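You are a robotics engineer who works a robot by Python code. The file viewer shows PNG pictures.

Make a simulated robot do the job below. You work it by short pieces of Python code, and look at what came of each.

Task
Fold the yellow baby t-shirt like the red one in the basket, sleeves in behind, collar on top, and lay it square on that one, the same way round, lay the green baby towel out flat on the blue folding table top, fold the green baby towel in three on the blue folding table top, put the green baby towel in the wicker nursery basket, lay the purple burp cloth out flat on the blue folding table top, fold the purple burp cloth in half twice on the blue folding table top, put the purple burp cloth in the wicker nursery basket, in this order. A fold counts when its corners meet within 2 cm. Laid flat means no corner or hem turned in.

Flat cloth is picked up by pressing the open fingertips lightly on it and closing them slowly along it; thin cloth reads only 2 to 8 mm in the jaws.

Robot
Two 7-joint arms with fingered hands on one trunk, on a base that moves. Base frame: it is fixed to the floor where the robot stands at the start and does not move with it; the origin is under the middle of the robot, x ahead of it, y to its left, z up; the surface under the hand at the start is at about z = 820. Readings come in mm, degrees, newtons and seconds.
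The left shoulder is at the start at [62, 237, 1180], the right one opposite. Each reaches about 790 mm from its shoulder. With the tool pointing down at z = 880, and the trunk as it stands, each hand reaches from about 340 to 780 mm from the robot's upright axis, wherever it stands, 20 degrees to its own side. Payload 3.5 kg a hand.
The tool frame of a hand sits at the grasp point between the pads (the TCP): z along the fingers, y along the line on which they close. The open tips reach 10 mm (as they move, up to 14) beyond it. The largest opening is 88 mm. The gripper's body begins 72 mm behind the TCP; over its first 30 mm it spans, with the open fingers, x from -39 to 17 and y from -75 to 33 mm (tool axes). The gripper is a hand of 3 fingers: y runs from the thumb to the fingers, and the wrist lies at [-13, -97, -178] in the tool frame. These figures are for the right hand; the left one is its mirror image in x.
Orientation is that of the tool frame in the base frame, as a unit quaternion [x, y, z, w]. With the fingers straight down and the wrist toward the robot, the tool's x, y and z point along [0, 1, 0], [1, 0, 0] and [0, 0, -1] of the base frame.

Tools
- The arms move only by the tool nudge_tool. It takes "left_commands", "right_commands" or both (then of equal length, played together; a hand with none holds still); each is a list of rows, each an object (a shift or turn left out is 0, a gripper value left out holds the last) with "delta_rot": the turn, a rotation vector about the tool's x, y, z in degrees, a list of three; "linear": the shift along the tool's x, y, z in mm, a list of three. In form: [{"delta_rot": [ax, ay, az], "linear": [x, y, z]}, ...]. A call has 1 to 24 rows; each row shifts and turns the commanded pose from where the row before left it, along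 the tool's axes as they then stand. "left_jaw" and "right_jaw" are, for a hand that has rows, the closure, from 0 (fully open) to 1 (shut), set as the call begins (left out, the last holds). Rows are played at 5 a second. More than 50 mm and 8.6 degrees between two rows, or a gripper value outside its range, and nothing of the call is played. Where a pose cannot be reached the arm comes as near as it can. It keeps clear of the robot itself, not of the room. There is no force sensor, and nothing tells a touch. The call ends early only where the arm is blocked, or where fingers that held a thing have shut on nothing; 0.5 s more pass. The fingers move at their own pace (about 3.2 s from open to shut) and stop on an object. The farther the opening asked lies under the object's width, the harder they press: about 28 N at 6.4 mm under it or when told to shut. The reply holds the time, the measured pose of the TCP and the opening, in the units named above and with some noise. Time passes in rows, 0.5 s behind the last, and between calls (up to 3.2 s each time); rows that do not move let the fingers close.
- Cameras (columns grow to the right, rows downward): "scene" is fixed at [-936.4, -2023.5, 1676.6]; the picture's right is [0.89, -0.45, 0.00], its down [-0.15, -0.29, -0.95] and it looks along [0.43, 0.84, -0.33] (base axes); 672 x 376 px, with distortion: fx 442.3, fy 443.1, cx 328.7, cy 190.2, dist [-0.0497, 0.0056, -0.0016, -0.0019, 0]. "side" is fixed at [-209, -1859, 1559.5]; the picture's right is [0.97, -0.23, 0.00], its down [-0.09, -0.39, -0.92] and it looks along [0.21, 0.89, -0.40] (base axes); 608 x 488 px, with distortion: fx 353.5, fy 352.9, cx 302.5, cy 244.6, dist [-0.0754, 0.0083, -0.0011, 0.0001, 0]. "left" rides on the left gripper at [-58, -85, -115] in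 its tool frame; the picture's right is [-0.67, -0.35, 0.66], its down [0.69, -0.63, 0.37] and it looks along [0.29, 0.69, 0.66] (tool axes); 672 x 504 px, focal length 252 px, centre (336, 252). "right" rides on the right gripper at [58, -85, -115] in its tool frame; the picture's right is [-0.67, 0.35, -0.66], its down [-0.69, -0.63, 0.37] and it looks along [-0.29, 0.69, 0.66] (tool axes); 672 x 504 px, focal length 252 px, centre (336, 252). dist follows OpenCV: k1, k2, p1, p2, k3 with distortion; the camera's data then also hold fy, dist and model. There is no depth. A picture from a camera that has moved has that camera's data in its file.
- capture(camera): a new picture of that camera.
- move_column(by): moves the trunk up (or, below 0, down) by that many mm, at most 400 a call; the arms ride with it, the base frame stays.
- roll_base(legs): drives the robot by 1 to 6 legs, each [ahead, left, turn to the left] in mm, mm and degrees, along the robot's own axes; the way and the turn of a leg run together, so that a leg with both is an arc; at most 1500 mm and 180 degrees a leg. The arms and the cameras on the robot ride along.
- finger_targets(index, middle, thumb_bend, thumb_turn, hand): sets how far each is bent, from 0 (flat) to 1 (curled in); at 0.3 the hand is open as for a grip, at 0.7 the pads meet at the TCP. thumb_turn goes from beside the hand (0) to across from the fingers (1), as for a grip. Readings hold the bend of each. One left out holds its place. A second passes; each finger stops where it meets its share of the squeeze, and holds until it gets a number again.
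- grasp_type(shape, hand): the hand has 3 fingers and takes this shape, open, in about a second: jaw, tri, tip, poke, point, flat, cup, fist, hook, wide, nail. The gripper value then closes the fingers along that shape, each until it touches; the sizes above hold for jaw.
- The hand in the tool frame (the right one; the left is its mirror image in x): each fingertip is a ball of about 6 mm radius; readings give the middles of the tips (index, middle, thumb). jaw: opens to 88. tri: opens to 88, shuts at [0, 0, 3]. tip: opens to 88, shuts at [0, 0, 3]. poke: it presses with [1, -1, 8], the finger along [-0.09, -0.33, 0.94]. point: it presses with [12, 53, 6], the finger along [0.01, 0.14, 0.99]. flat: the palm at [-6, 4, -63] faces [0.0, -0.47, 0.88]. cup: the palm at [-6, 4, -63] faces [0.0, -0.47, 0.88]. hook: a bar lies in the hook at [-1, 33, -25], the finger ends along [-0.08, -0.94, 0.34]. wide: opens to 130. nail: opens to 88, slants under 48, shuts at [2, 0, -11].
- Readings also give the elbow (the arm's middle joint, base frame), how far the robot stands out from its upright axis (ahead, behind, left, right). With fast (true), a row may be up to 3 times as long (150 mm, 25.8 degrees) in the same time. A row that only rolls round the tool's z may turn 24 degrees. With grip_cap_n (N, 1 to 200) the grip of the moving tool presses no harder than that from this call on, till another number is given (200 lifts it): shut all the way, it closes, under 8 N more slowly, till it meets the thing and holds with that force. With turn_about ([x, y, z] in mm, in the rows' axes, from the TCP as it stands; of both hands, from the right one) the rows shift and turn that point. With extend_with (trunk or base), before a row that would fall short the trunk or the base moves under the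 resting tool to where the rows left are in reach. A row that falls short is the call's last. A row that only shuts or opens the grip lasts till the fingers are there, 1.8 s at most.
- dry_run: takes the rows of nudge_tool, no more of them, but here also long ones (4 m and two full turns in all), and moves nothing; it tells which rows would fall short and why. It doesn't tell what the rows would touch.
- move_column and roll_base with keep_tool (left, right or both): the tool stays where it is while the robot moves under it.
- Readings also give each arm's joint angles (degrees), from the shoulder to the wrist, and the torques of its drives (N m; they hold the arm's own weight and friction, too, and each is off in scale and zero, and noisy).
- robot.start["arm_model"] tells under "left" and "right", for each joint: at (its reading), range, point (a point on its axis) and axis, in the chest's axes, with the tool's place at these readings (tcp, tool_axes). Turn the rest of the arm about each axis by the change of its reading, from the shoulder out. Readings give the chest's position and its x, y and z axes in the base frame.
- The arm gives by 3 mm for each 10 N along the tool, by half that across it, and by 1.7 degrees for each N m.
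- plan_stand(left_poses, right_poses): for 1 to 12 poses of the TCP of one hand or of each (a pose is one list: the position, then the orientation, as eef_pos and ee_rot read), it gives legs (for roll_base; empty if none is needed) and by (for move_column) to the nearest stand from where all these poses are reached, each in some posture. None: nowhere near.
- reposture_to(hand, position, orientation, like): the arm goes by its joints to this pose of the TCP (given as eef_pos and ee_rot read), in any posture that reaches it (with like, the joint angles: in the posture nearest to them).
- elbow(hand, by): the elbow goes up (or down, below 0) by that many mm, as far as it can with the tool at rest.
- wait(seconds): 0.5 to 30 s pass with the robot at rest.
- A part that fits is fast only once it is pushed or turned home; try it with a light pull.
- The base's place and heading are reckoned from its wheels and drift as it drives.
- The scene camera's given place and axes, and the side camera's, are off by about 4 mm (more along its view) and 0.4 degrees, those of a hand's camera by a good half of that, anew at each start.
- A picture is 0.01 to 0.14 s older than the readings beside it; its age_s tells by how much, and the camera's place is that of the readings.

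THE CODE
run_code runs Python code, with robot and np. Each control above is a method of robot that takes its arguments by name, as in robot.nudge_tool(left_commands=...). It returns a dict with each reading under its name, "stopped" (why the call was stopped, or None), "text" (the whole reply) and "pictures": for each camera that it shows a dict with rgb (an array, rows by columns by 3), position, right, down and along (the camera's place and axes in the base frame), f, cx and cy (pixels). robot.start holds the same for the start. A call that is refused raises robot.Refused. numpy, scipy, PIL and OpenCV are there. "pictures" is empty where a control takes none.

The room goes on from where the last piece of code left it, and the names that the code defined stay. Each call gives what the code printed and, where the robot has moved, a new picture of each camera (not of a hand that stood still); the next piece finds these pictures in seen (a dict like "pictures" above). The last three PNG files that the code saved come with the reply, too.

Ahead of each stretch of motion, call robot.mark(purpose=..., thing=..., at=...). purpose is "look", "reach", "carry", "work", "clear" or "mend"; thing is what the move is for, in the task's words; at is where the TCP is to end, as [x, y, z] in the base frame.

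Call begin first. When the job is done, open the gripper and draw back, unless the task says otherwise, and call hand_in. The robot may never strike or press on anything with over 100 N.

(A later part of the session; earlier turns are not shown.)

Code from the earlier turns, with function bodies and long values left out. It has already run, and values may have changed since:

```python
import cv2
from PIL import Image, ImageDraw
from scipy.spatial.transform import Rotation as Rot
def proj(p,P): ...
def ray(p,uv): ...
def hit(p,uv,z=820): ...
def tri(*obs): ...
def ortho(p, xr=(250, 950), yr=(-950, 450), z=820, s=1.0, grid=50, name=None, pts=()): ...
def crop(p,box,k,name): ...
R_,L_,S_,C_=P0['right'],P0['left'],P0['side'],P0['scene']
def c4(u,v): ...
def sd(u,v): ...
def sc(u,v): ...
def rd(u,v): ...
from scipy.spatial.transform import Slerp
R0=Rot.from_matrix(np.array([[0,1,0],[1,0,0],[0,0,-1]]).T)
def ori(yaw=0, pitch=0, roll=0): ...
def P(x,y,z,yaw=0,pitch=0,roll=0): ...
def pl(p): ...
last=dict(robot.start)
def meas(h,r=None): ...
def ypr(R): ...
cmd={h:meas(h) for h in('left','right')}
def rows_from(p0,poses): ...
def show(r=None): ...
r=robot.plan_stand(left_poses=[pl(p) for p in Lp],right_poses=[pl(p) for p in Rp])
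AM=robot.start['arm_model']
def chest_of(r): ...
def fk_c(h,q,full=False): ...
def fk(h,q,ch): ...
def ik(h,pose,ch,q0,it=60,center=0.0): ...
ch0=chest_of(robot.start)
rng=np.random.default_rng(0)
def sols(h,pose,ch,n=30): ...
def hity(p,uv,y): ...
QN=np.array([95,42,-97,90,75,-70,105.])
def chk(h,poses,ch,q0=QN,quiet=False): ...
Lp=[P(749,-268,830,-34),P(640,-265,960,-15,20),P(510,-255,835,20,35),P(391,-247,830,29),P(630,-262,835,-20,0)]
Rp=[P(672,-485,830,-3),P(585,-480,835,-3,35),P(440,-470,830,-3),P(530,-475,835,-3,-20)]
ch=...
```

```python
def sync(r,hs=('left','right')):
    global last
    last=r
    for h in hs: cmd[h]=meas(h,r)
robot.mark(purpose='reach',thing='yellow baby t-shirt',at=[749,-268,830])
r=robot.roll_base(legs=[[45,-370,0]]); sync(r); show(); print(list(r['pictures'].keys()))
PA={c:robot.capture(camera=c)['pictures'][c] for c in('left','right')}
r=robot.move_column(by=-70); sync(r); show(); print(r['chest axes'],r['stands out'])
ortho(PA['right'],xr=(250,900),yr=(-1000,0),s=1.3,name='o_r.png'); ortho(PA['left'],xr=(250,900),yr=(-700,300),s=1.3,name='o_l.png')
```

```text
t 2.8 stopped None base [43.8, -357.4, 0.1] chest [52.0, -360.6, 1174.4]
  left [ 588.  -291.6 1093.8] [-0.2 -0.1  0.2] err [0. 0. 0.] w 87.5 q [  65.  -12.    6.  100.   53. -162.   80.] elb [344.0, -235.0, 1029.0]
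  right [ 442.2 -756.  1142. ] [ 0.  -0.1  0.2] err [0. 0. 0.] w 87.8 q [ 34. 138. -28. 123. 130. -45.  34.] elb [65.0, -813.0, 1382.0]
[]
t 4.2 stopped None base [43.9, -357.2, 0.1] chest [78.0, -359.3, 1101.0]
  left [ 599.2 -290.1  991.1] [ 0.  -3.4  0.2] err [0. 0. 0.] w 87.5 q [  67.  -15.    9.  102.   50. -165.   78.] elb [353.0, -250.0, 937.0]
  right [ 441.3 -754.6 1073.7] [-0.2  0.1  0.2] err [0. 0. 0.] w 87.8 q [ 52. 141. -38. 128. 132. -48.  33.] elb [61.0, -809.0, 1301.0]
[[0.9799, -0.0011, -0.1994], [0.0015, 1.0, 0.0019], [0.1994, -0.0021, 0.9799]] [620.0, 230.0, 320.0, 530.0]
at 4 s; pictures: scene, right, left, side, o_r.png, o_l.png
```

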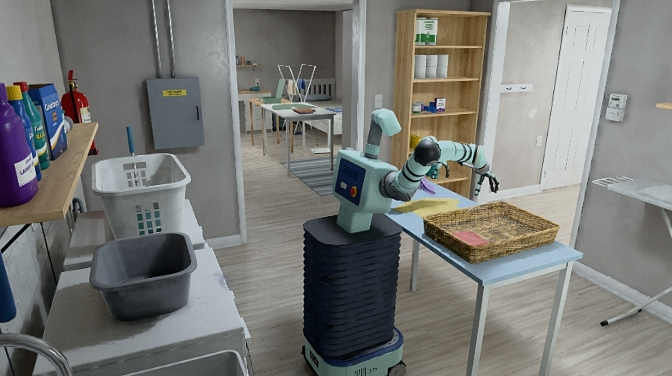

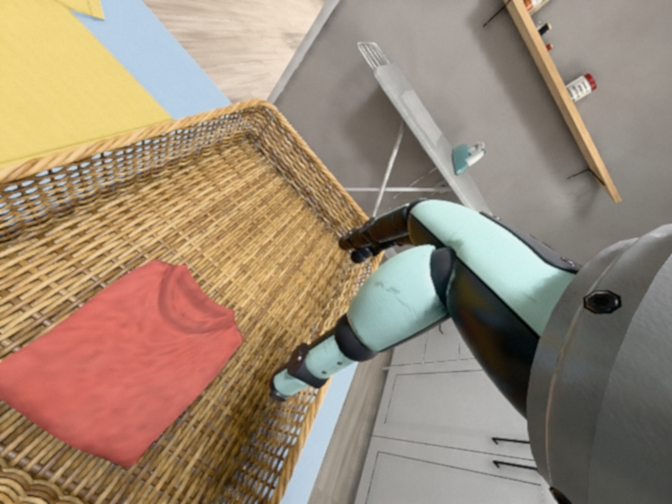

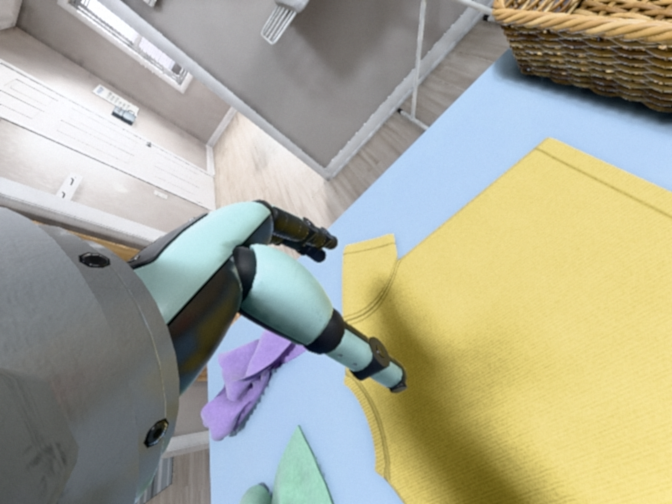

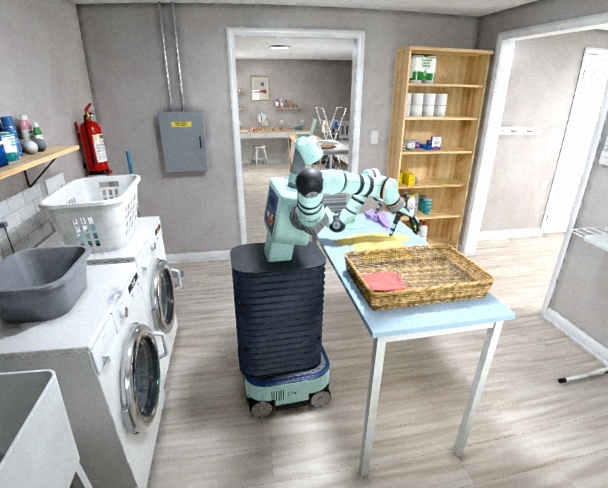

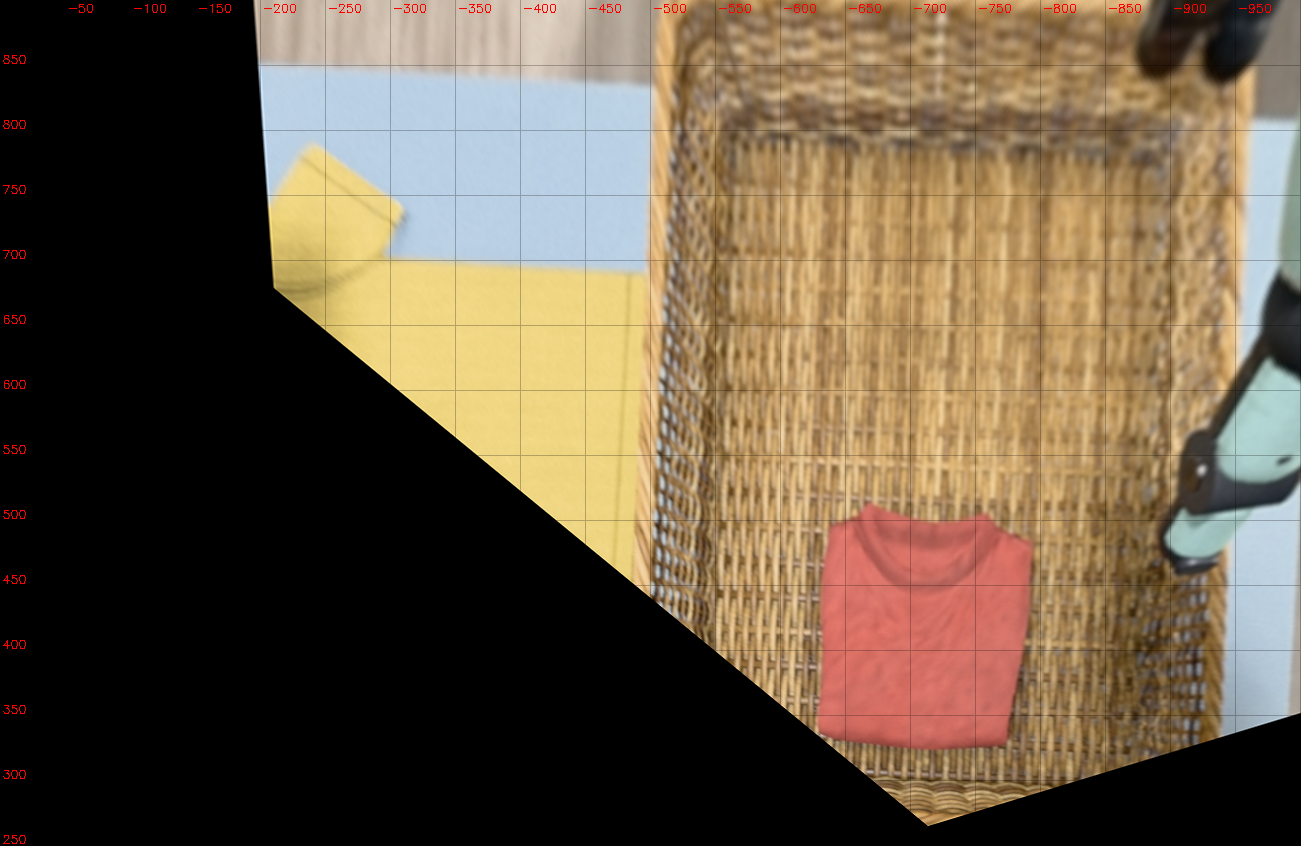

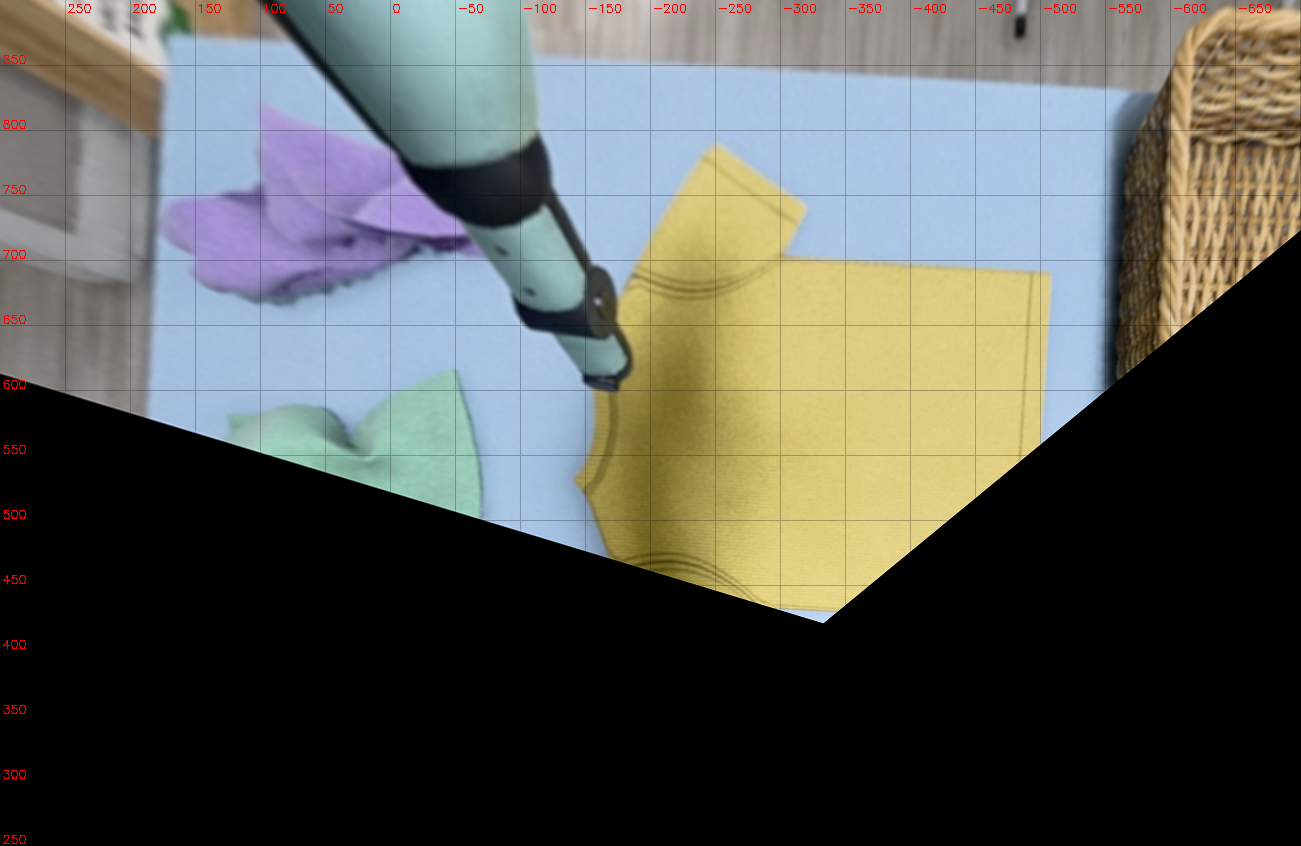

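```python
PB=dict(seen)
def hsv(p): return cv2.cvtColor(np.ascontiguousarray(p),cv2.COLOR_RGB2HSV)
def mask(im,col):
    H=hsv(im);h,s,v=[H[...,i].astype(int) for i in range(3)]
    if col=='y': m=(h>=21)&(h<=33)&(s>70)&(v>70)
    if col=='r': m=((h<8)|(h>172))&(s>90)&(v>70)
    if col=='g': m=(h>=50)&(h<=80)&(s>35)&(v>50)
    if col=='p': m=(h>=123)&(h<=150)&(s>45)&(v>40)
    return m.astype(np.uint8)
def biggest(m):
    m=cv2.morphologyEx(m,cv2.MORPH_OPEN,np.ones((3,3),np.uint8))
    n,l,st,_=cv2.connectedComponentsWithStats(m); 
    if n<2: return m
    return (l==1+np.argmax(st[1:,4])).astype(np.uint8)
def poly(p,col,z,xr=(200,950),yr=(-1050,300),eps=4):
    im=ortho(p,xr,yr,z,1.0,0); m=biggest(mask(im,col))
    c=max(cv2.findContours(m,cv2.RETR_EXTERNAL,cv2.CHAIN_APPROX_NONE)[0],key=len)
    a=cv2.approxPolyDP(c,eps,True)[:,0]
    return [(int(xr[1]-v),int(yr[1]-u)) for u,v in a]
for z in(820,825):
    for n,p in(('L0',L_),('LA',PA['left']),('LB',PB['left']),('R0',R_),('RA',PA['right'])):
        print(z,n,poly(p,'y',z))
for z in(835,842):
    for n,p in(('R0',R_),('RA',PA['right']),('RB',PB['right'])): print(z,n,poly(p,'r',z,eps=3))
ortho(PB['right'],xr=(280,560),yr=(-860,-560),z=840,s=3,grid=20,name='o_r.png')
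```

```text
820 L0 [(788, -258), (778, -241), (626, -150), (593, -159), (553, -155), (533, -143), (523, -150), (697, -363), (703, -305), (744, -323)]
820 LA [(785, -249), (745, -219), (672, -179), (669, -172), (652, -172), (628, -185), (616, -185), (599, -174), (599, -158), (559, -157), (530, -143), (470, -171), (433, -293), (431, -345), (558, -499), (688, -506), (702, -304), (709, -302), (740, -317)]
820 LB [(784, -248), (693, -184), (644, -204), (641, -214), (632, -208), (637, -211), (633, -216), (619, -212), (599, -226), (586, -226), (575, -219), (578, -204), (631, -157), (621, -148), (594, -157), (559, -156), (528, -142), (496, -160), (443, -337), (578, -499), (687, -505), (700, -303), (706, -300), (741, -314)]
820 R0 [(786, -243), (735, -206), (624, -144), (572, -153), (528, -137), (362, -211), (354, -223), (393, -293), (431, -282), (422, -488), (688, -502), (702, -302), (711, -299), (744, -312), (785, -254)]
820 RA [(784, -238), (741, -206), (680, -210), (454, -486), (688, -495), (701, -298), (708, -294), (742, -306), (785, -246)]
825 L0 [(784, -253), (774, -238), (623, -148), (589, -157), (552, -153), (532, -141), (522, -148), (694, -358), (700, -300), (740, -319)]
825 LA [(781, -250), (739, -219), (671, -182), (667, -174), (650, -174), (627, -187), (614, -187), (597, -175), (598, -161), (561, -160), (529, -146), (471, -172), (434, -294), (432, -345), (557, -497), (686, -504), (699, -305), (705, -302), (738, -317)]
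825 LB [(779, -249), (690, -187), (641, -207), (639, -216), (609, -216), (602, -226), (587, -229), (574, -221), (578, -205), (629, -160), (619, -151), (595, -160), (562, -160), (527, -146), (497, -161), (444, -337), (578, -497), (681, -503), (697, -303), (701, -300), (735, -316)]
825 R0 [(780, -243), (731, -208), (620, -146), (568, -155), (530, -140), (358, -215), (353, -223), (393, -294), (430, -283), (420, -485), (684, -500), (697, -304), (705, -299), (741, -311), (780, -254)]
825 RA [(779, -243), (737, -212), (676, -216), (452, -489), (684, -498), (697, -303), (705, -299), (737, -311), (779, -253)]
835 R0 [(490, -644), (415, -639), (407, -643), (369, -643), (368, -639), (382, -636), (358, -635), (337, -640), (327, -696), (355, -788), (425, -800), (476, -799), (490, -772), (500, -763), (493, -723), (507, -686), (507, -678)]
835 RA [(492, -643), (461, -635), (338, -633), (330, -660), (325, -714), (329, -770), (410, -786), (479, -789), (485, -771), (499, -756), (492, -718), (507, -671), (496, -659)]
835 RB [(490, -642), (454, -633), (391, -635), (347, -631), (328, -659), (323, -708), (327, -770), (408, -786), (476, -789), (485, -768), (497, -756), (491, -716), (506, -670), (496, -660)]
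842 R0 [(486, -638), (415, -634), (405, -638), (369, -638), (367, -634), (380, -631), (355, -630), (336, -636), (327, -691), (355, -781), (430, -793), (473, -792), (488, -763), (497, -755), (490, -716), (504, -679)]
842 RA [(490, -644), (459, -636), (337, -635), (326, -705), (329, -768), (411, -785), (476, -788), (484, -768), (497, -754), (490, -716), (505, -669), (494, -660)]
842 RB [(488, -644), (456, -635), (346, -633), (329, -654), (323, -714), (327, -768), (406, -784), (474, -787), (482, -767), (495, -753), (488, -717), (503, -668), (492, -659)]
at 4 s; pictures: o_r.png
```

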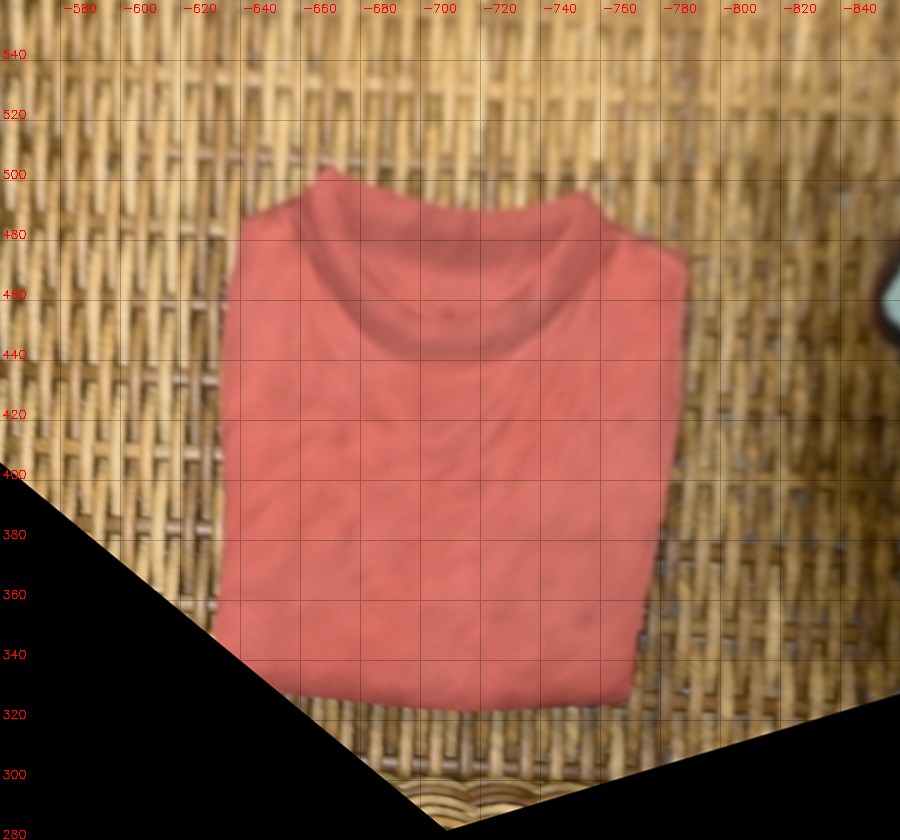

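```python
O=np.array([575.5,-142]);a_=np.radians(-3.4);U=np.array([np.cos(a_),np.sin(a_)]);V=np.array([np.sin(a_),-np.cos(a_)])
def S(u,v,z,yaw=0,pitch=0,roll=0):
    xy=O+u*U+v*V; return P(xy[0],xy[1],z,yaw-3.4,pitch,roll)
def uv(xy): d=np.array(xy[:2])-O; return np.array([d@U,d@V])
def interp(p0,p1,n):
    sl=Slerp([0,1],Rot.concatenate([p0[1],p1[1]]))
    return [(p0[0]+(p1[0]-p0[0])*t,sl(t)) for t in np.arange(1,n+1)/n]
def sim(h,poses,q0=None,ch=None,every=3):
    ch=ch or chest_of(last); q=np.array(last[h+'_joint angles'] if q0 is None else q0,float)
    for i,p in enumerate(poses):
        q,e,a,el=ik(h,p,ch,q,30,0)
        if i%every==every-1 or i==len(poses)-1 or e>3: print('  ',h,p[0],ypr(p[1]),'q',q.round(0),'e %.0f a %.0f'%(e,a),'elb',el.round(0))
    return q
ch=chest_of(last)
hl=S(172,114,965,-28); hr=S(111,338,1000,0)
for q0 in([100,35,-100,60,95,-50,50],[110,35,-115,60,95,-45,60]):
    q,e,a,el=ik('left',hl,ch,q0); print(q,e,a,el)
    sim('left',interp(hl,S(175,115,832,-28),3)+interp(S(175,115,832,-28),S(74,113,910,0,10),6)+interp(S(74,113,910,0,10),S(-24,112,838,20,20),6)+interp(S(-24,112,838,20,20),S(-175,115,832,25),6),q)
for q0 in([100,45,-100,85,80,-60,95],):
    q,e,a,el=ik('right',hr,ch,q0); print(q,e,a,el)
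    sim('right',interp(hr,S(111,338,832,0),3)+interp(S(111,338,832,0),S(42,338,838,0,12),6)+interp(S(42,338,838,0,12),S(-111,338,832,0),6),q)
```

```text
[105.6  43.4 -88.6  62.1 113.5 -55.7  25.6] 0.00022676197003148568 8.645156978787624e-05 [ 426.2  -45.3 1163.7]
   left [ 743.4 -267.2  832. ] [-31.4  -0.    0. ] q [ 94.  37. -91.  56. 104. -42.  21.] e 0 a 0 elb [ 434.  -60. 1091.]
   left [ 693.  -263.2  871. ] [-17.5   5.    0.6] q [ 104.   48. -103.   87.   72.  -44.   78.] e 0 a 0 elb [ 419.  -19. 1156.]
   left [ 642.7 -259.2  910. ] [-3.4 10.  -0. ] q [ 109.   53. -102.  106.   65.  -67.  114.] e 0 a 0 elb [ 406.   -2. 1186.]
   left [ 593.8 -255.8  874. ] [ 6.5 15.   0.5] q [ 106.   49. -106.  117.   61.  -90.  143.] e 0 a 0 elb [ 416.  -15. 1166.]
   left [ 544.9 -252.4  838. ] [16.6 20.   0. ] q [  96.   42. -103.  122.   68. -120.  170.] e 0 a 0 elb [ 427.  -33. 1109.]
   left [ 469.4 -249.4  835. ] [19.1 10.  -0.2] q [  57.   39.  -64.  133.   84. -162.  170.] e 1 a 1 elb [355.   7. 938.]
   left [ 444.3 -248.4  834. ] [20.   6.7 -0.2] q [  54.   40.  -61.  137.   86. -162.  170.] e 6 a 3 elb [343.  16. 929.]
   left [ 419.1 -247.4  833. ] [20.8  3.3 -0.1] q [  50.   41.  -59.  141.   88. -162.  170.] e 11 a 5 elb [328.  24. 919.]
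   left [ 394.  -246.4  832. ] [21.6 -0.   0. ] q [  47.   40.  -57.  142.   91. -162.  170.] e 20 a 6 elb [318.  26. 910.]
[110.1  43.1 -98.   62.1 120.  -50.4  22.6] 9.175664878294155e-05 3.9344142918782984e-05 [ 424.3  -51.7 1181.8]
   left [ 743.4 -267.2  832. ] [-31.4  -0.    0. ] q [  98.   36. -101.   56.  111.  -36.   19.] e 0 a 0 elb [ 436.  -67. 1108.]
   left [ 693.  -263.2  871. ] [-17.5   5.    0.6] q [ 114.   44. -118.   86.   71.  -34.   84.] e 0 a 0 elb [ 420.  -46. 1194.]
   left [ 642.7 -259.2  910. ] [-3.4 10.  -0. ] q [ 119.   50. -116.  106.   63.  -58.  119.] e 0 a 0 elb [ 403.  -27. 1225.]
   left [ 593.8 -255.8  874. ] [ 6.5 15.   0.5] q [ 116.   45. -118.  117.   61.  -82.  149.] e 0 a 0 elb [ 415.  -44. 1207.]
   left [ 544.9 -252.4  838. ] [16.6 20.   0. ] q [  96.   42. -103.  122.   68. -120.  170.] e 0 a 0 elb [ 427.  -33. 1109.]
   left [ 469.4 -249.4  835. ] [19.1 10.  -0.2] q [  57.   39.  -64.  133.   84. -162.  170.] e 1 a 1 elb [355.   7. 938.]
   left [ 444.3 -248.4  834. ] [20.   6.7 -0.2] q [  54.   40.  -61.  137.   86. -162.  170.] e 6 a 3 elb [343.  16. 929.]
   left [ 419.1 -247.4  833. ] [20.8  3.3 -0.1] q [  50.   41.  -59.  141.   88. -162.  170.] e 11 a 5 elb [328.  24. 919.]
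   left [ 394.  -246.4  832. ] [21.6 -0.   0. ] q [  47.   40.  -57.  142.   91. -162.  170.] e 20 a 6 elb [318.  26. 910.]
[116.8  55.5 -96.8  92.9  96.6 -74.1  93.1] 1.9260869097698128e-05 7.5759971232230625e-06 [ 391.2 -713.8 1225.1]
   right [ 666.3 -486.   832. ] [-3.4 -0.   0. ] q [ 100.   48. -102.   91.   72.  -62.  104.] e 0 a 0 elb [ 418. -702. 1137.]
   right [ 631.8 -483.9  835. ] [-3.4  6.  -0. ] q [ 100.   51. -103.  104.   61.  -70.  121.] e 0 a 0 elb [ 411. -718. 1140.]
   right [ 597.4 -481.9  838. ] [-3.4 12.  -0. ] q [  99.   53. -104.  115.   53.  -81.  134.] e 0 a 0 elb [ 406. -728. 1136.]
   right [ 521.  -477.4  835. ] [-3.4  6.  -0. ] q [ 100.   54. -105.  128.   60.  -90.  143.] e 0 a 0 elb [ 403. -734. 1142.]
   right [ 444.6 -472.8  832. ] [-3.4 -0.   0. ] q [ 100.   53. -106.  139.   68.  -99.  153.] e 0 a 0 elb [ 406. -727. 1143.]
at 4 s; pictures: none, as the robot has not moved
```

```python
def repo(h,p,like):
    r=robot.reposture_to(hand=h,position=[float(a) for a in p[0]],orientation=[float(a) for a in p[1].as_quat()],like=[float(a) for a in like])
    sync(r,(h,)); return r
def go(L=None,R=None,lj=None,rj=None,quiet=False,**kw):
    """L,R: lists of absolute poses, one per row"""
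    global last
    n=max(len(L or []),len(R or []))
    seq={}
    for h,Q in(('left',L),('right',R)):
        if Q: seq[h]=list(Q)+[Q[-1]]*(n-len(Q))
    k=int(np.ceil(n/24)); b=np.linspace(0,n,k+1).round().astype(int)
    for i in range(k):
        a=dict(kw)
        for h in seq:
            a[h+'_commands']=rows_from(cmd[h],seq[h][b[i]:b[i+1]])
            j=lj if h=='left' else rj
            if j is not None and i==0: a[h+'_jaw']=float(j)
        r=robot.nudge_tool(**a); last=r
        for h in seq: cmd[h]=seq[h][b[i+1]-1]
        if r['stopped']:
            print('STOPPED',r['stopped']); print(r['text'][:600]); show(); sync(r,tuple(seq)); return r
    if not quiet: show()
    return r
robot.mark(purpose='reach',thing='yellow baby t-shirt',at=[743,-267,832])
hl=S(175,115,950,-25)
repo('left',hl,[106,43,-92,62,110,-52,30]); show()
robot.mark(purpose='reach',thing='yellow baby t-shirt',at=[666,-486,832])
repo('right',hr,[110,55,-94,92,90,-74,93]); show()
```

```text
t 7.3 stopped None base [43.8, -357.2, 0.1] chest [78.5, -358.3, 1101.3]
  left [ 743.5 -267.3  950.1] [-28.4   0.1  -0.1] err [0. 0. 0.] w 87.8 q [106.  43. -91.  64. 110. -53.  31.] elb [426.0, -46.0, 1163.0]
  right [ 441.9 -754.1 1072.8] [-0.2 -0.1  0.2] err [ 0.6  0.5 -0.9] w 87.8 q [ 52. 141. -38. 128. 132. -48.  32.] elb [61.0, -810.0, 1301.0]
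t 9.8 stopped None base [43.8, -357.2, 0.1] chest [80.4, -357.6, 1100.7]
  left [ 743.7 -267.   949.9] [-28.4   0.   -0.2] err [ 0.2  0.3 -0.2] w 87.8 q [106.  44. -91.  64. 110. -53.  31.] elb [426.0, -45.0, 1164.0]
  right [ 667.4 -486.   998.5] [-3.5 -0.   0.2] err [0. 0. 0.] w 87.8 q [113.  56. -91.  94.  96. -78.  94.] elb [392.0, -721.0, 1212.0]
at 10 s; pictures: scene, right, left, side
```

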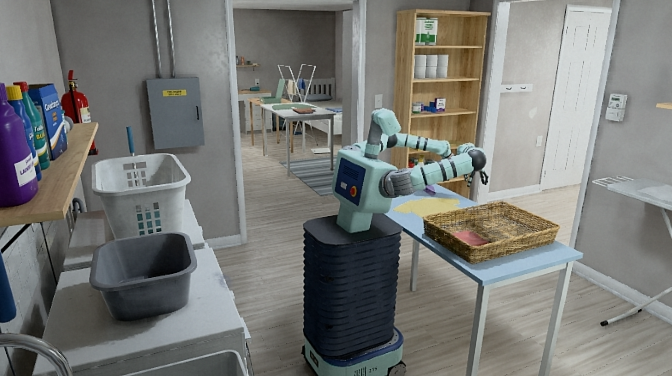

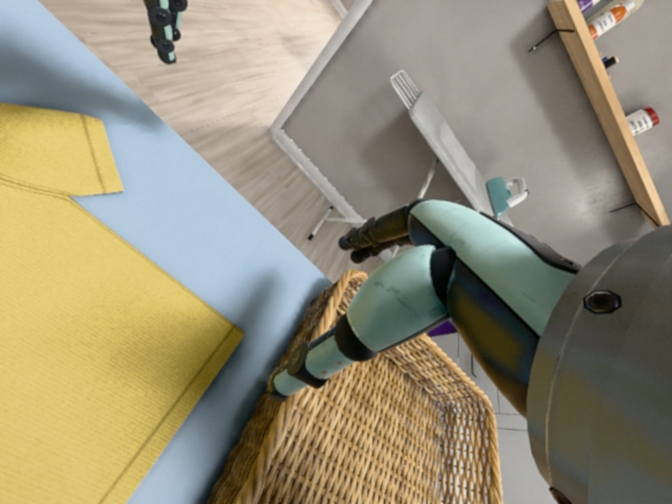

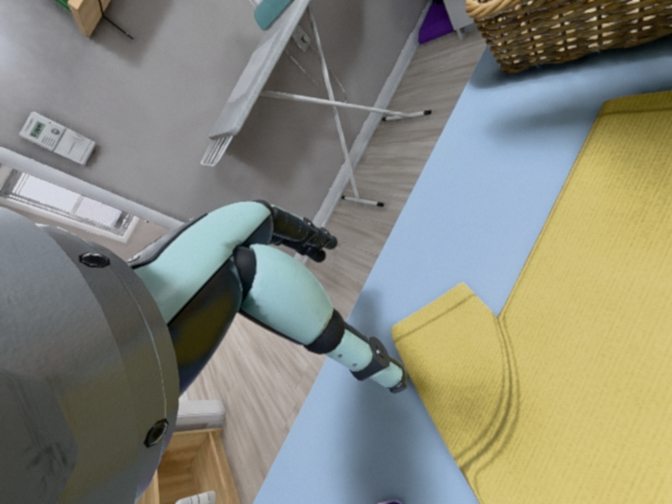

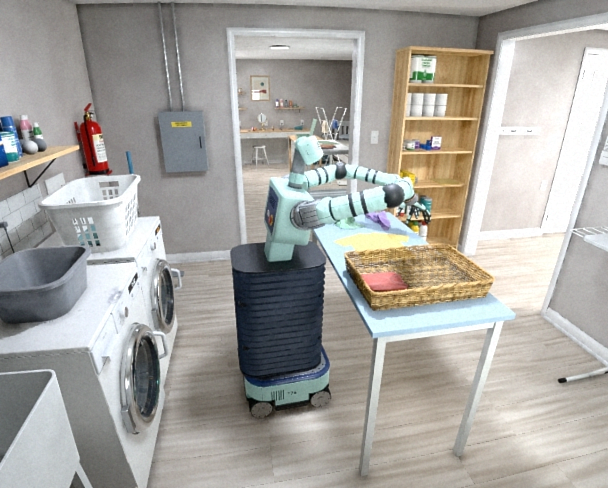

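```python
PC=dict(seen)
print(tri((PC['left'],(463.5,282)),(PC['right'],(123,191))),tri((PC['left'],(606,100)),(PC['right'],(245,334))),tri((PC['left'],(498,319)),(PC['right'],(71,197))))
print(tri((PC['left'],(606,100)),(PB['left'],(550,137))), tri((R_,c4(1238,549)),(PC['right'],(245,334))))
def ease(p0,p1,n):
    sl=Slerp([0,1],Rot.concatenate([p0[1],p1[1]])); t=np.arange(1,n+1)/n; t=0.5*t+0.5*(t*t*(3-2*t))
    return [(p0[0]+(p1[0]-p0[0])*a,sl(min(a,1))) for a in t]
go(ease(cmd['left'],S(175,115,858,-25),8),ease(cmd['right'],S(111,338,858,0),8),lj=0.62,rj=0.62)
for h in('left','right'): print(last[h+'_fingertips'],last[h+'_bend'])
```

```text
(array([ 730. , -319.4,  834. ]), [0.6, 0.6]) (array([ 684.8, -503.6,  825.8]), [1.0, 1.0]) (array([ 697.9, -300.5,  828.1]), [0.0, 0.0])
(array([ 685.9, -506.5,  822.4]), [0.8, 0.8]) (array([ 680.9, -500.6,  834.4]), [0.2, 0.2])
t 12.7 stopped None base [43.8, -357.2, 0.1] chest [80.3, -357.4, 1100.7]
  left [ 743.4 -267.   857.8] [-28.4   0.1  -0.2] err [ 0.   0.2 -0.2] w 34.0 q [ 97.  40. -92.  62. 101. -44.  31.] elb [432.0, -50.0, 1113.0]
  right [ 665.3 -486.4  859.4] [-3.5 -0.   0.2] err [-1.  -0.4  1.4] w 32.0 q [ 99.  51. -94.  94.  75. -69. 102.] elb [411.0, -718.1, 1137.0]
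[[-5.1, 22.9, 2.2], [8.8, 22.9, 2.5], [0.0, -23.0, 1.9]] [0.55, 0.55, 0.55, 1.0]
[[4.8, 22.6, 4.2], [-9.0, 23.5, 3.3], [0.0, -22.8, 3.1]] [0.55, 0.55, 0.55, 1.0]
at 13 s; pictures: scene, right, left, side
```

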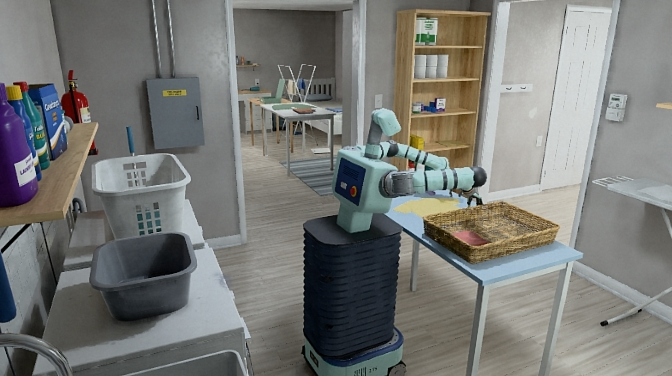

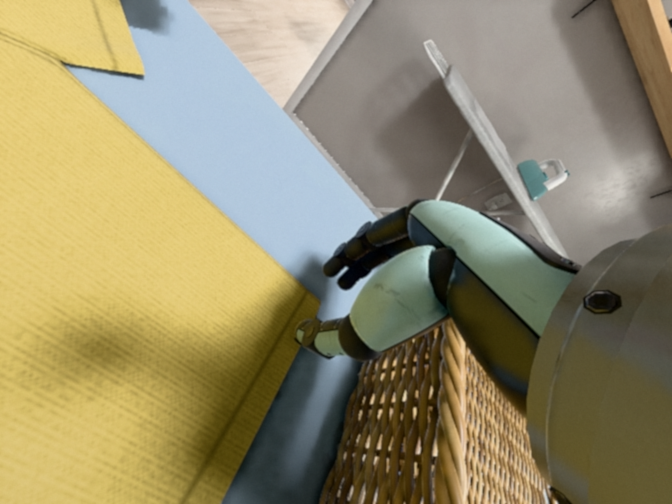

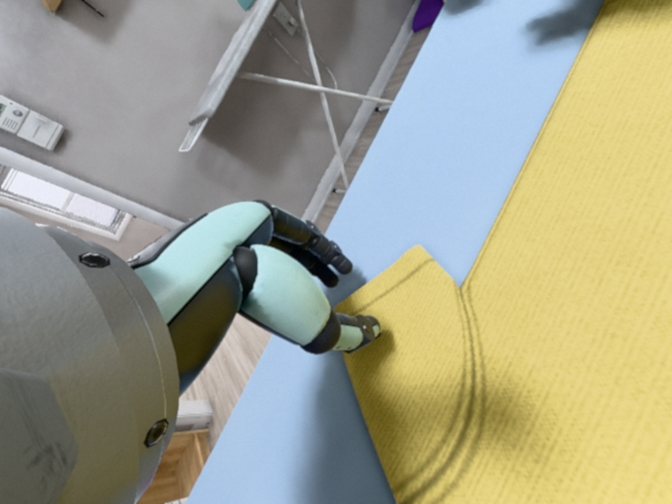

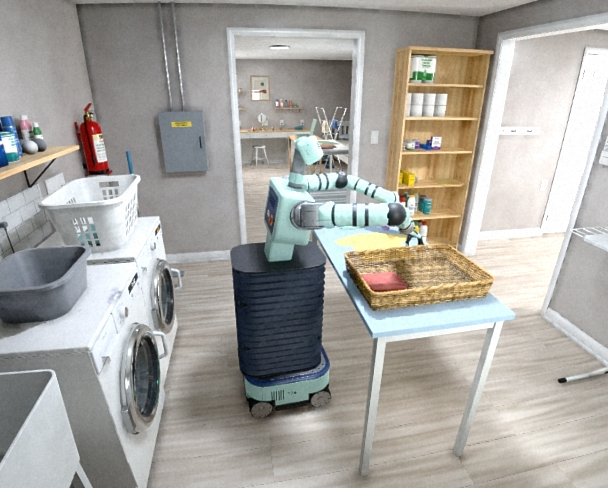

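```python
def tips(h,r=None):
    r=r or last; p,R=meas(h,r); return p+R.apply(np.array(r[h+'_fingertips']))
PD=dict(seen)
print(tri((PD['right'],(320,301)),(PC['right'],(245,334))),tri((PD['right'],(63,63)),(PC['right'],(71,197))),tri((PD['right'],(144,75)),(PC['right'],(123,191))))
print(tri((PD['left'],(419,243)),(PC['left'],(463.5,282))),tri((PD['left'],(461,290)),(PC['left'],(498,319))))
a=ortho(PD['right'],xr=(600,800),yr=(-560,-400),z=823,s=4,grid=20,pts=tips('right'))
b=ortho(PD['left'],xr=(640,840),yr=(-350,-190),z=825,s=4,grid=20,pts=tips('left'))
Image.fromarray(np.hstack([b,a])).save('o.png')
ims=[]
for h in('left','right'):
    im=Image.fromarray(PD[h]['rgb']).crop((270,210,420,390)).resize((600,720),Image.BICUBIC); d=ImageDraw.Draw(im)
    for u,v in proj(PD[h],tips(h)): u=(u+.5-270)*4;v=(v+.5-210)*4; d.ellipse([u-3,v-3,u+3,v+3],fill='red')
    ims.append(np.array(im))
Image.fromarray(np.hstack(ims)).save('t.png')
```

```text
(array([ 685.3, -503.1,  823.2]), [1.1, 1.1]) (array([ 699.4, -298.7,  823.9]), [0.1, 0.1]) (array([ 732.9, -316.2,  826.5]), [0.4, 0.4])
(array([ 734.1, -320.9,  825.4]), [0.3, 0.3]) (array([ 700.8, -301.2,  816.7]), [0.5, 0.5])
at 13 s; pictures: o.png, t.png
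```

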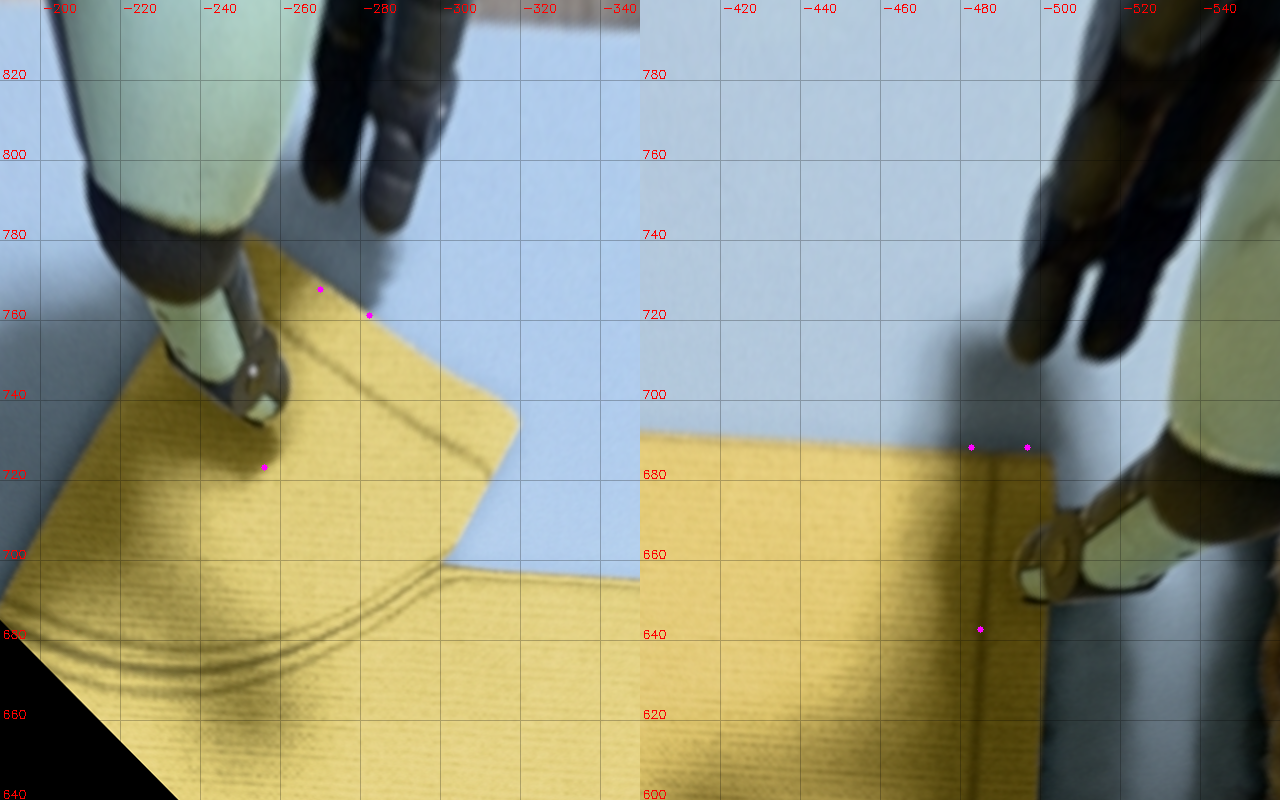

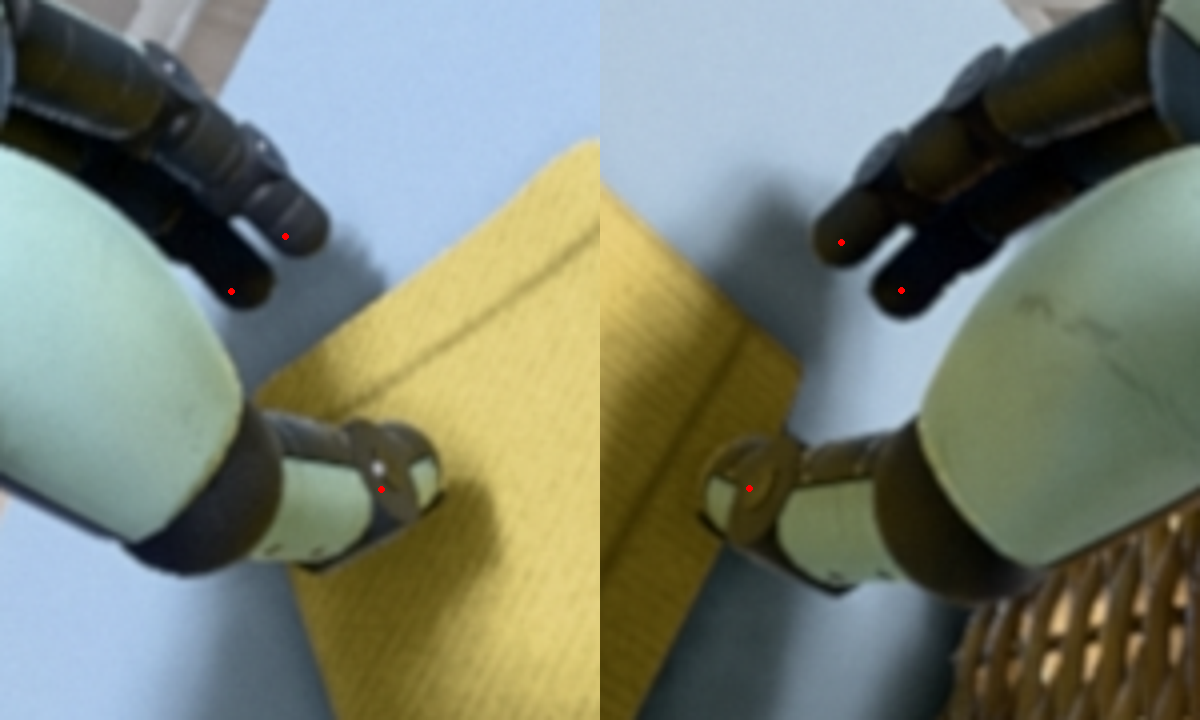

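```python
tq={h:np.array(last[h+'_joint torques']) for h in('left','right')}
def force(h,t0,r=None):
    r=r or last; p,R,pts,axs=fk(h,r[h+'_joint angles'],chest_of(r)); J=np.cross(axs,p-pts)/1000
    return -np.linalg.lstsq(J,np.array(r[h+'_joint torques'])-t0,rcond=None)[0]
gl=S(168,114,829.5,-28); gr=S(105,337,829.5,0)
go(ease(cmd['left'],gl,5),ease(cmd['right'],gr,5))
for h in('left','right'): print(last[h+'_fingertips'],force(h,tq[h]),tips(h)[:,2]-6)
```

```text
t 14.2 stopped None base [43.8, -357.2, 0.1] chest [79.7, -357.4, 1101.0]
  left [ 736.7 -265.6  831.3] [-31.3  -0.1   0.1] err [0.3 0.2 1.8] w 34.2 q [ 94.  39. -92.  62. 100. -42.  26.] elb [431.0, -48.0, 1097.0]
  right [ 659.3 -484.8  831.6] [-3.5 -0.1  0.1] err [-1.  -0.2  2.1] w 32.0 q [ 97.  50. -96.  94.  71. -68. 105.] elb [414.0, -714.0, 1125.0]
[[-5.1, 22.9, 2.2], [8.8, 22.9, 2.5], [0.0, -23.0, 1.9]] [-0.6  1.1  4. ] [823.1 822.8 823.4]
[[4.8, 22.6, 4.2], [-9.0, 23.5, 3.3], [0.0, -22.8, 3.1]] [ 1.  -0.2 -0.1] [821.4 822.3 822.5]
at 14 s; pictures: scene, right, left, side
```

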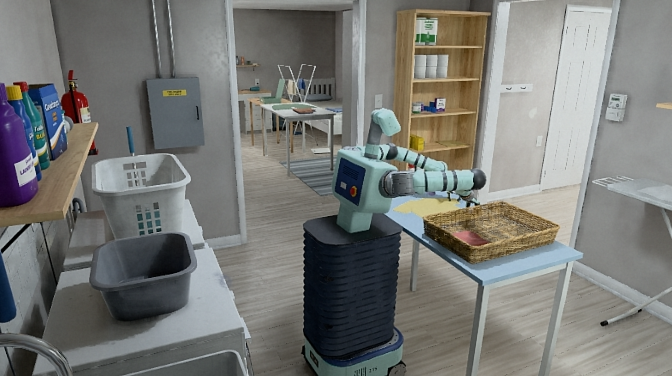

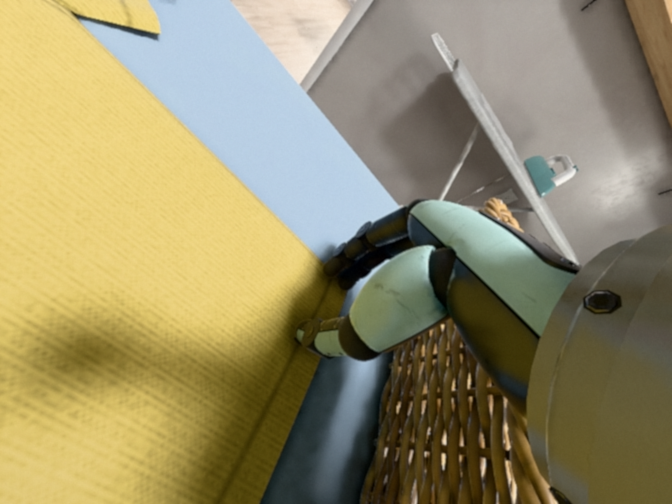

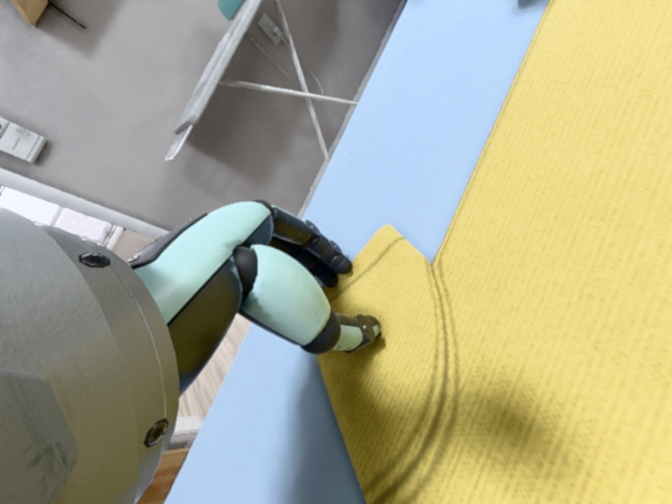

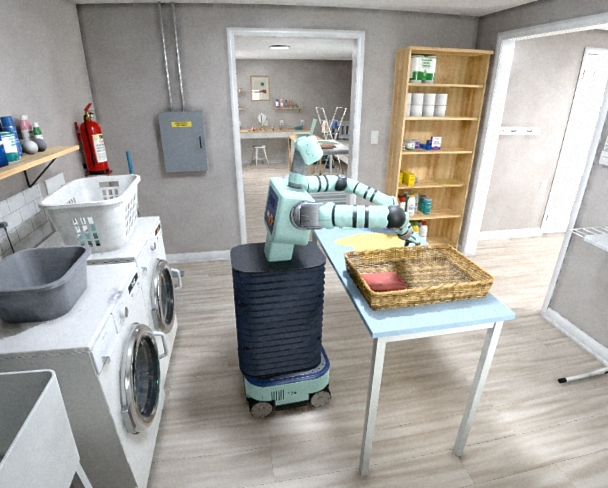

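```python
cmd['right']=(cmd['right'][0]+[-1.1,0,1.5],cmd['right'][1])
def sh(p,dx=0,dy=0,dz=0): return (p[0]+np.array([dx,dy,dz],float),p[1])
go([cmd['left']]*7,[sh(cmd['right'],dz=-1.5)]*7,lj=1,rj=1)
for h in('left','right'): print(last[h+'_fingertips'],force(h,tq[h]),tips(h)[:,2]-6)
def zoom(P_=None,name='z.png',box=(230,170,470,420),k=3):
    P_=P_ or {c:robot.capture(camera=c)['pictures'][c] for c in('left','right')}
    bl=box; br=(672-box[2],box[1],672-box[0],box[3])
    ims=[np.array(Image.fromarray(P_[h]['rgb']).crop(b).resize(((b[2]-b[0])*k,(b[3]-b[1])*k),Image.BICUBIC)) for h,b in(('left',bl),('right',br))]
    im=np.hstack(ims); im=(255*(im/255.)**0.75).astype(np.uint8); Image.fromarray(im).save(name); return P_
_=zoom()
```

```text
t 16.1 stopped None base [43.8, -357.2, 0.1] chest [78.8, -357.4, 1101.0]
  left [ 736.4 -265.3  832.4] [-31.3  -0.1   0.1] err [-0.   0.5  2.9] w 0.0 q [ 94.  39. -92.  62. 100. -42.  26.] elb [431.0, -48.0, 1097.0]
  right [ 659.  -485.1  832.1] [-3.5 -0.1  0.2] err [-0.2 -0.5  2.6] w 0.0 q [ 97.  50. -96.  94.  71. -68. 105.] elb [414.0, -714.0, 1125.0]
[[-5.4, 4.9, 3.5], [8.2, 3.1, 3.8], [0.1, -8.6, 4.3]] [ 3.1 -1.5  4.4] [822.9 822.6 822.1]
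[[4.9, 0.4, 2.9], [-8.5, 2.2, 3.7], [0.9, -11.4, 4.3]] [ 0.5 -0.4  4.8] [823.2 822.4 821.8]
at 16 s; pictures: scene, right, left, side, z.png
```

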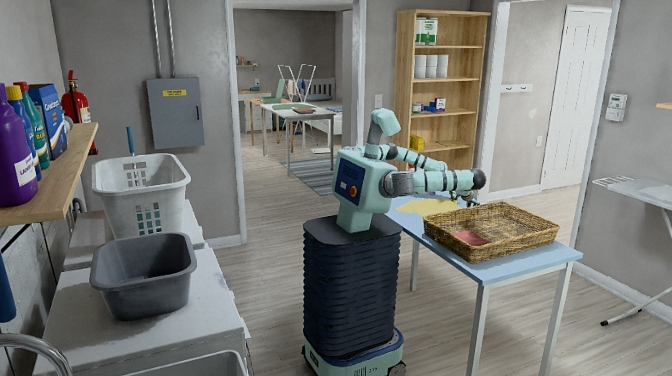

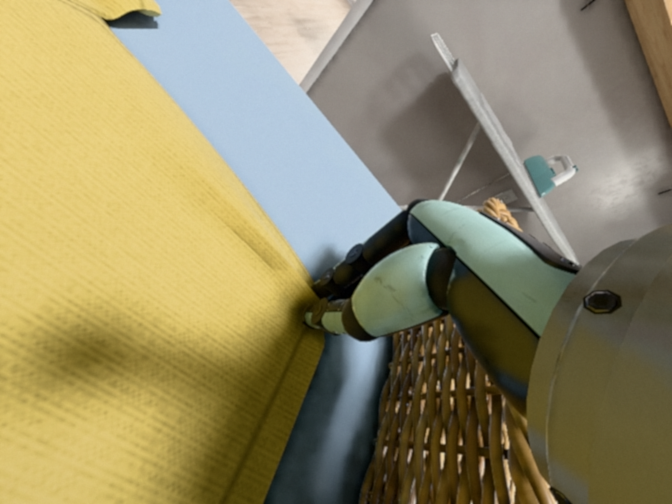

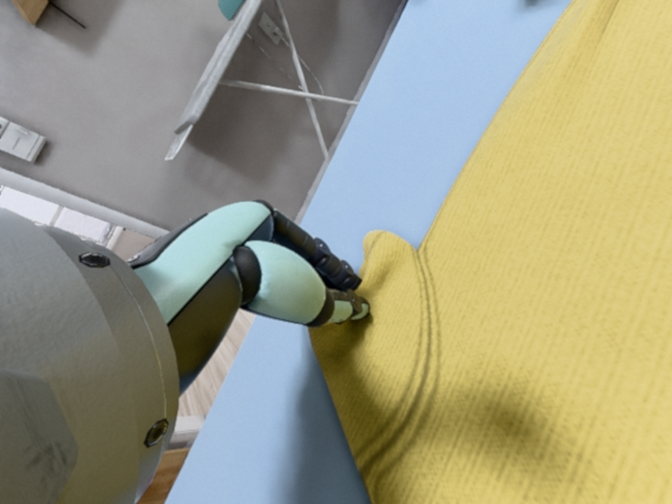

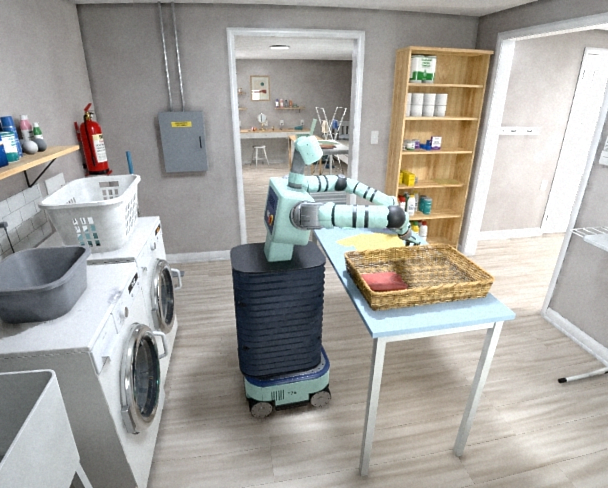

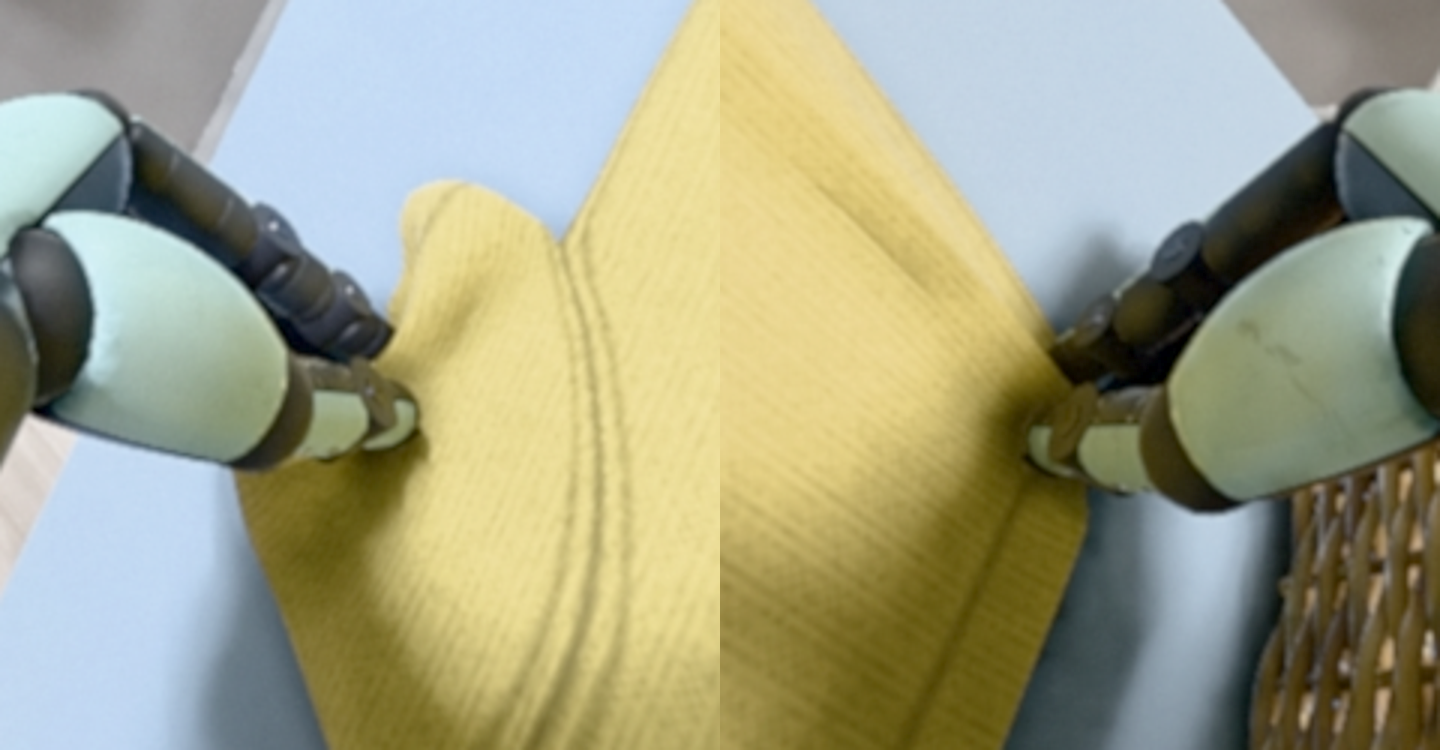

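```python
robot.mark(purpose='work',thing='yellow baby t-shirt',at=[547,-254,840])
def arcL(t):
    c=(1-np.cos(np.pi*t))/2; s=np.sin(np.pi*t)
    return S(168+(-22-168)*c,114,829.5+10*t+85*s,-28+(15+28)*c,20*t)
def arcR(t):
    c=(1-np.cos(np.pi*t))/2; s=np.sin(np.pi*t)
    return S(105+(40-105)*c,337,829.5+10*t+30*s,0,12*t)
T=np.arange(1,19)/18
go([arcL(t) for t in T[:7]],[arcR(t) for t in T[:7]])
_=zoom()
```

```text
t 18.1 stopped None base [43.8, -357.2, 0.1] chest [80.0, -357.3, 1100.7]
  left [ 674.1 -261.9  913.6] [-17.2   7.8  -0.1] err [0.1 0.2 0.3] w 0.0 q [106.  55. -99.  97.  70. -50.  84.] elb [403.0, 8.0, 1176.0]
  right [ 638.9 -483.9  861.8] [-3.5  4.5 -0.1] err [-0.1 -0.5  0.2] w 0.0 q [ 99.  54. -96. 104.  67. -74. 114.] elb [404.9, -729.0, 1141.0]
at 18 s; pictures: scene, right, left, side, z.png
```

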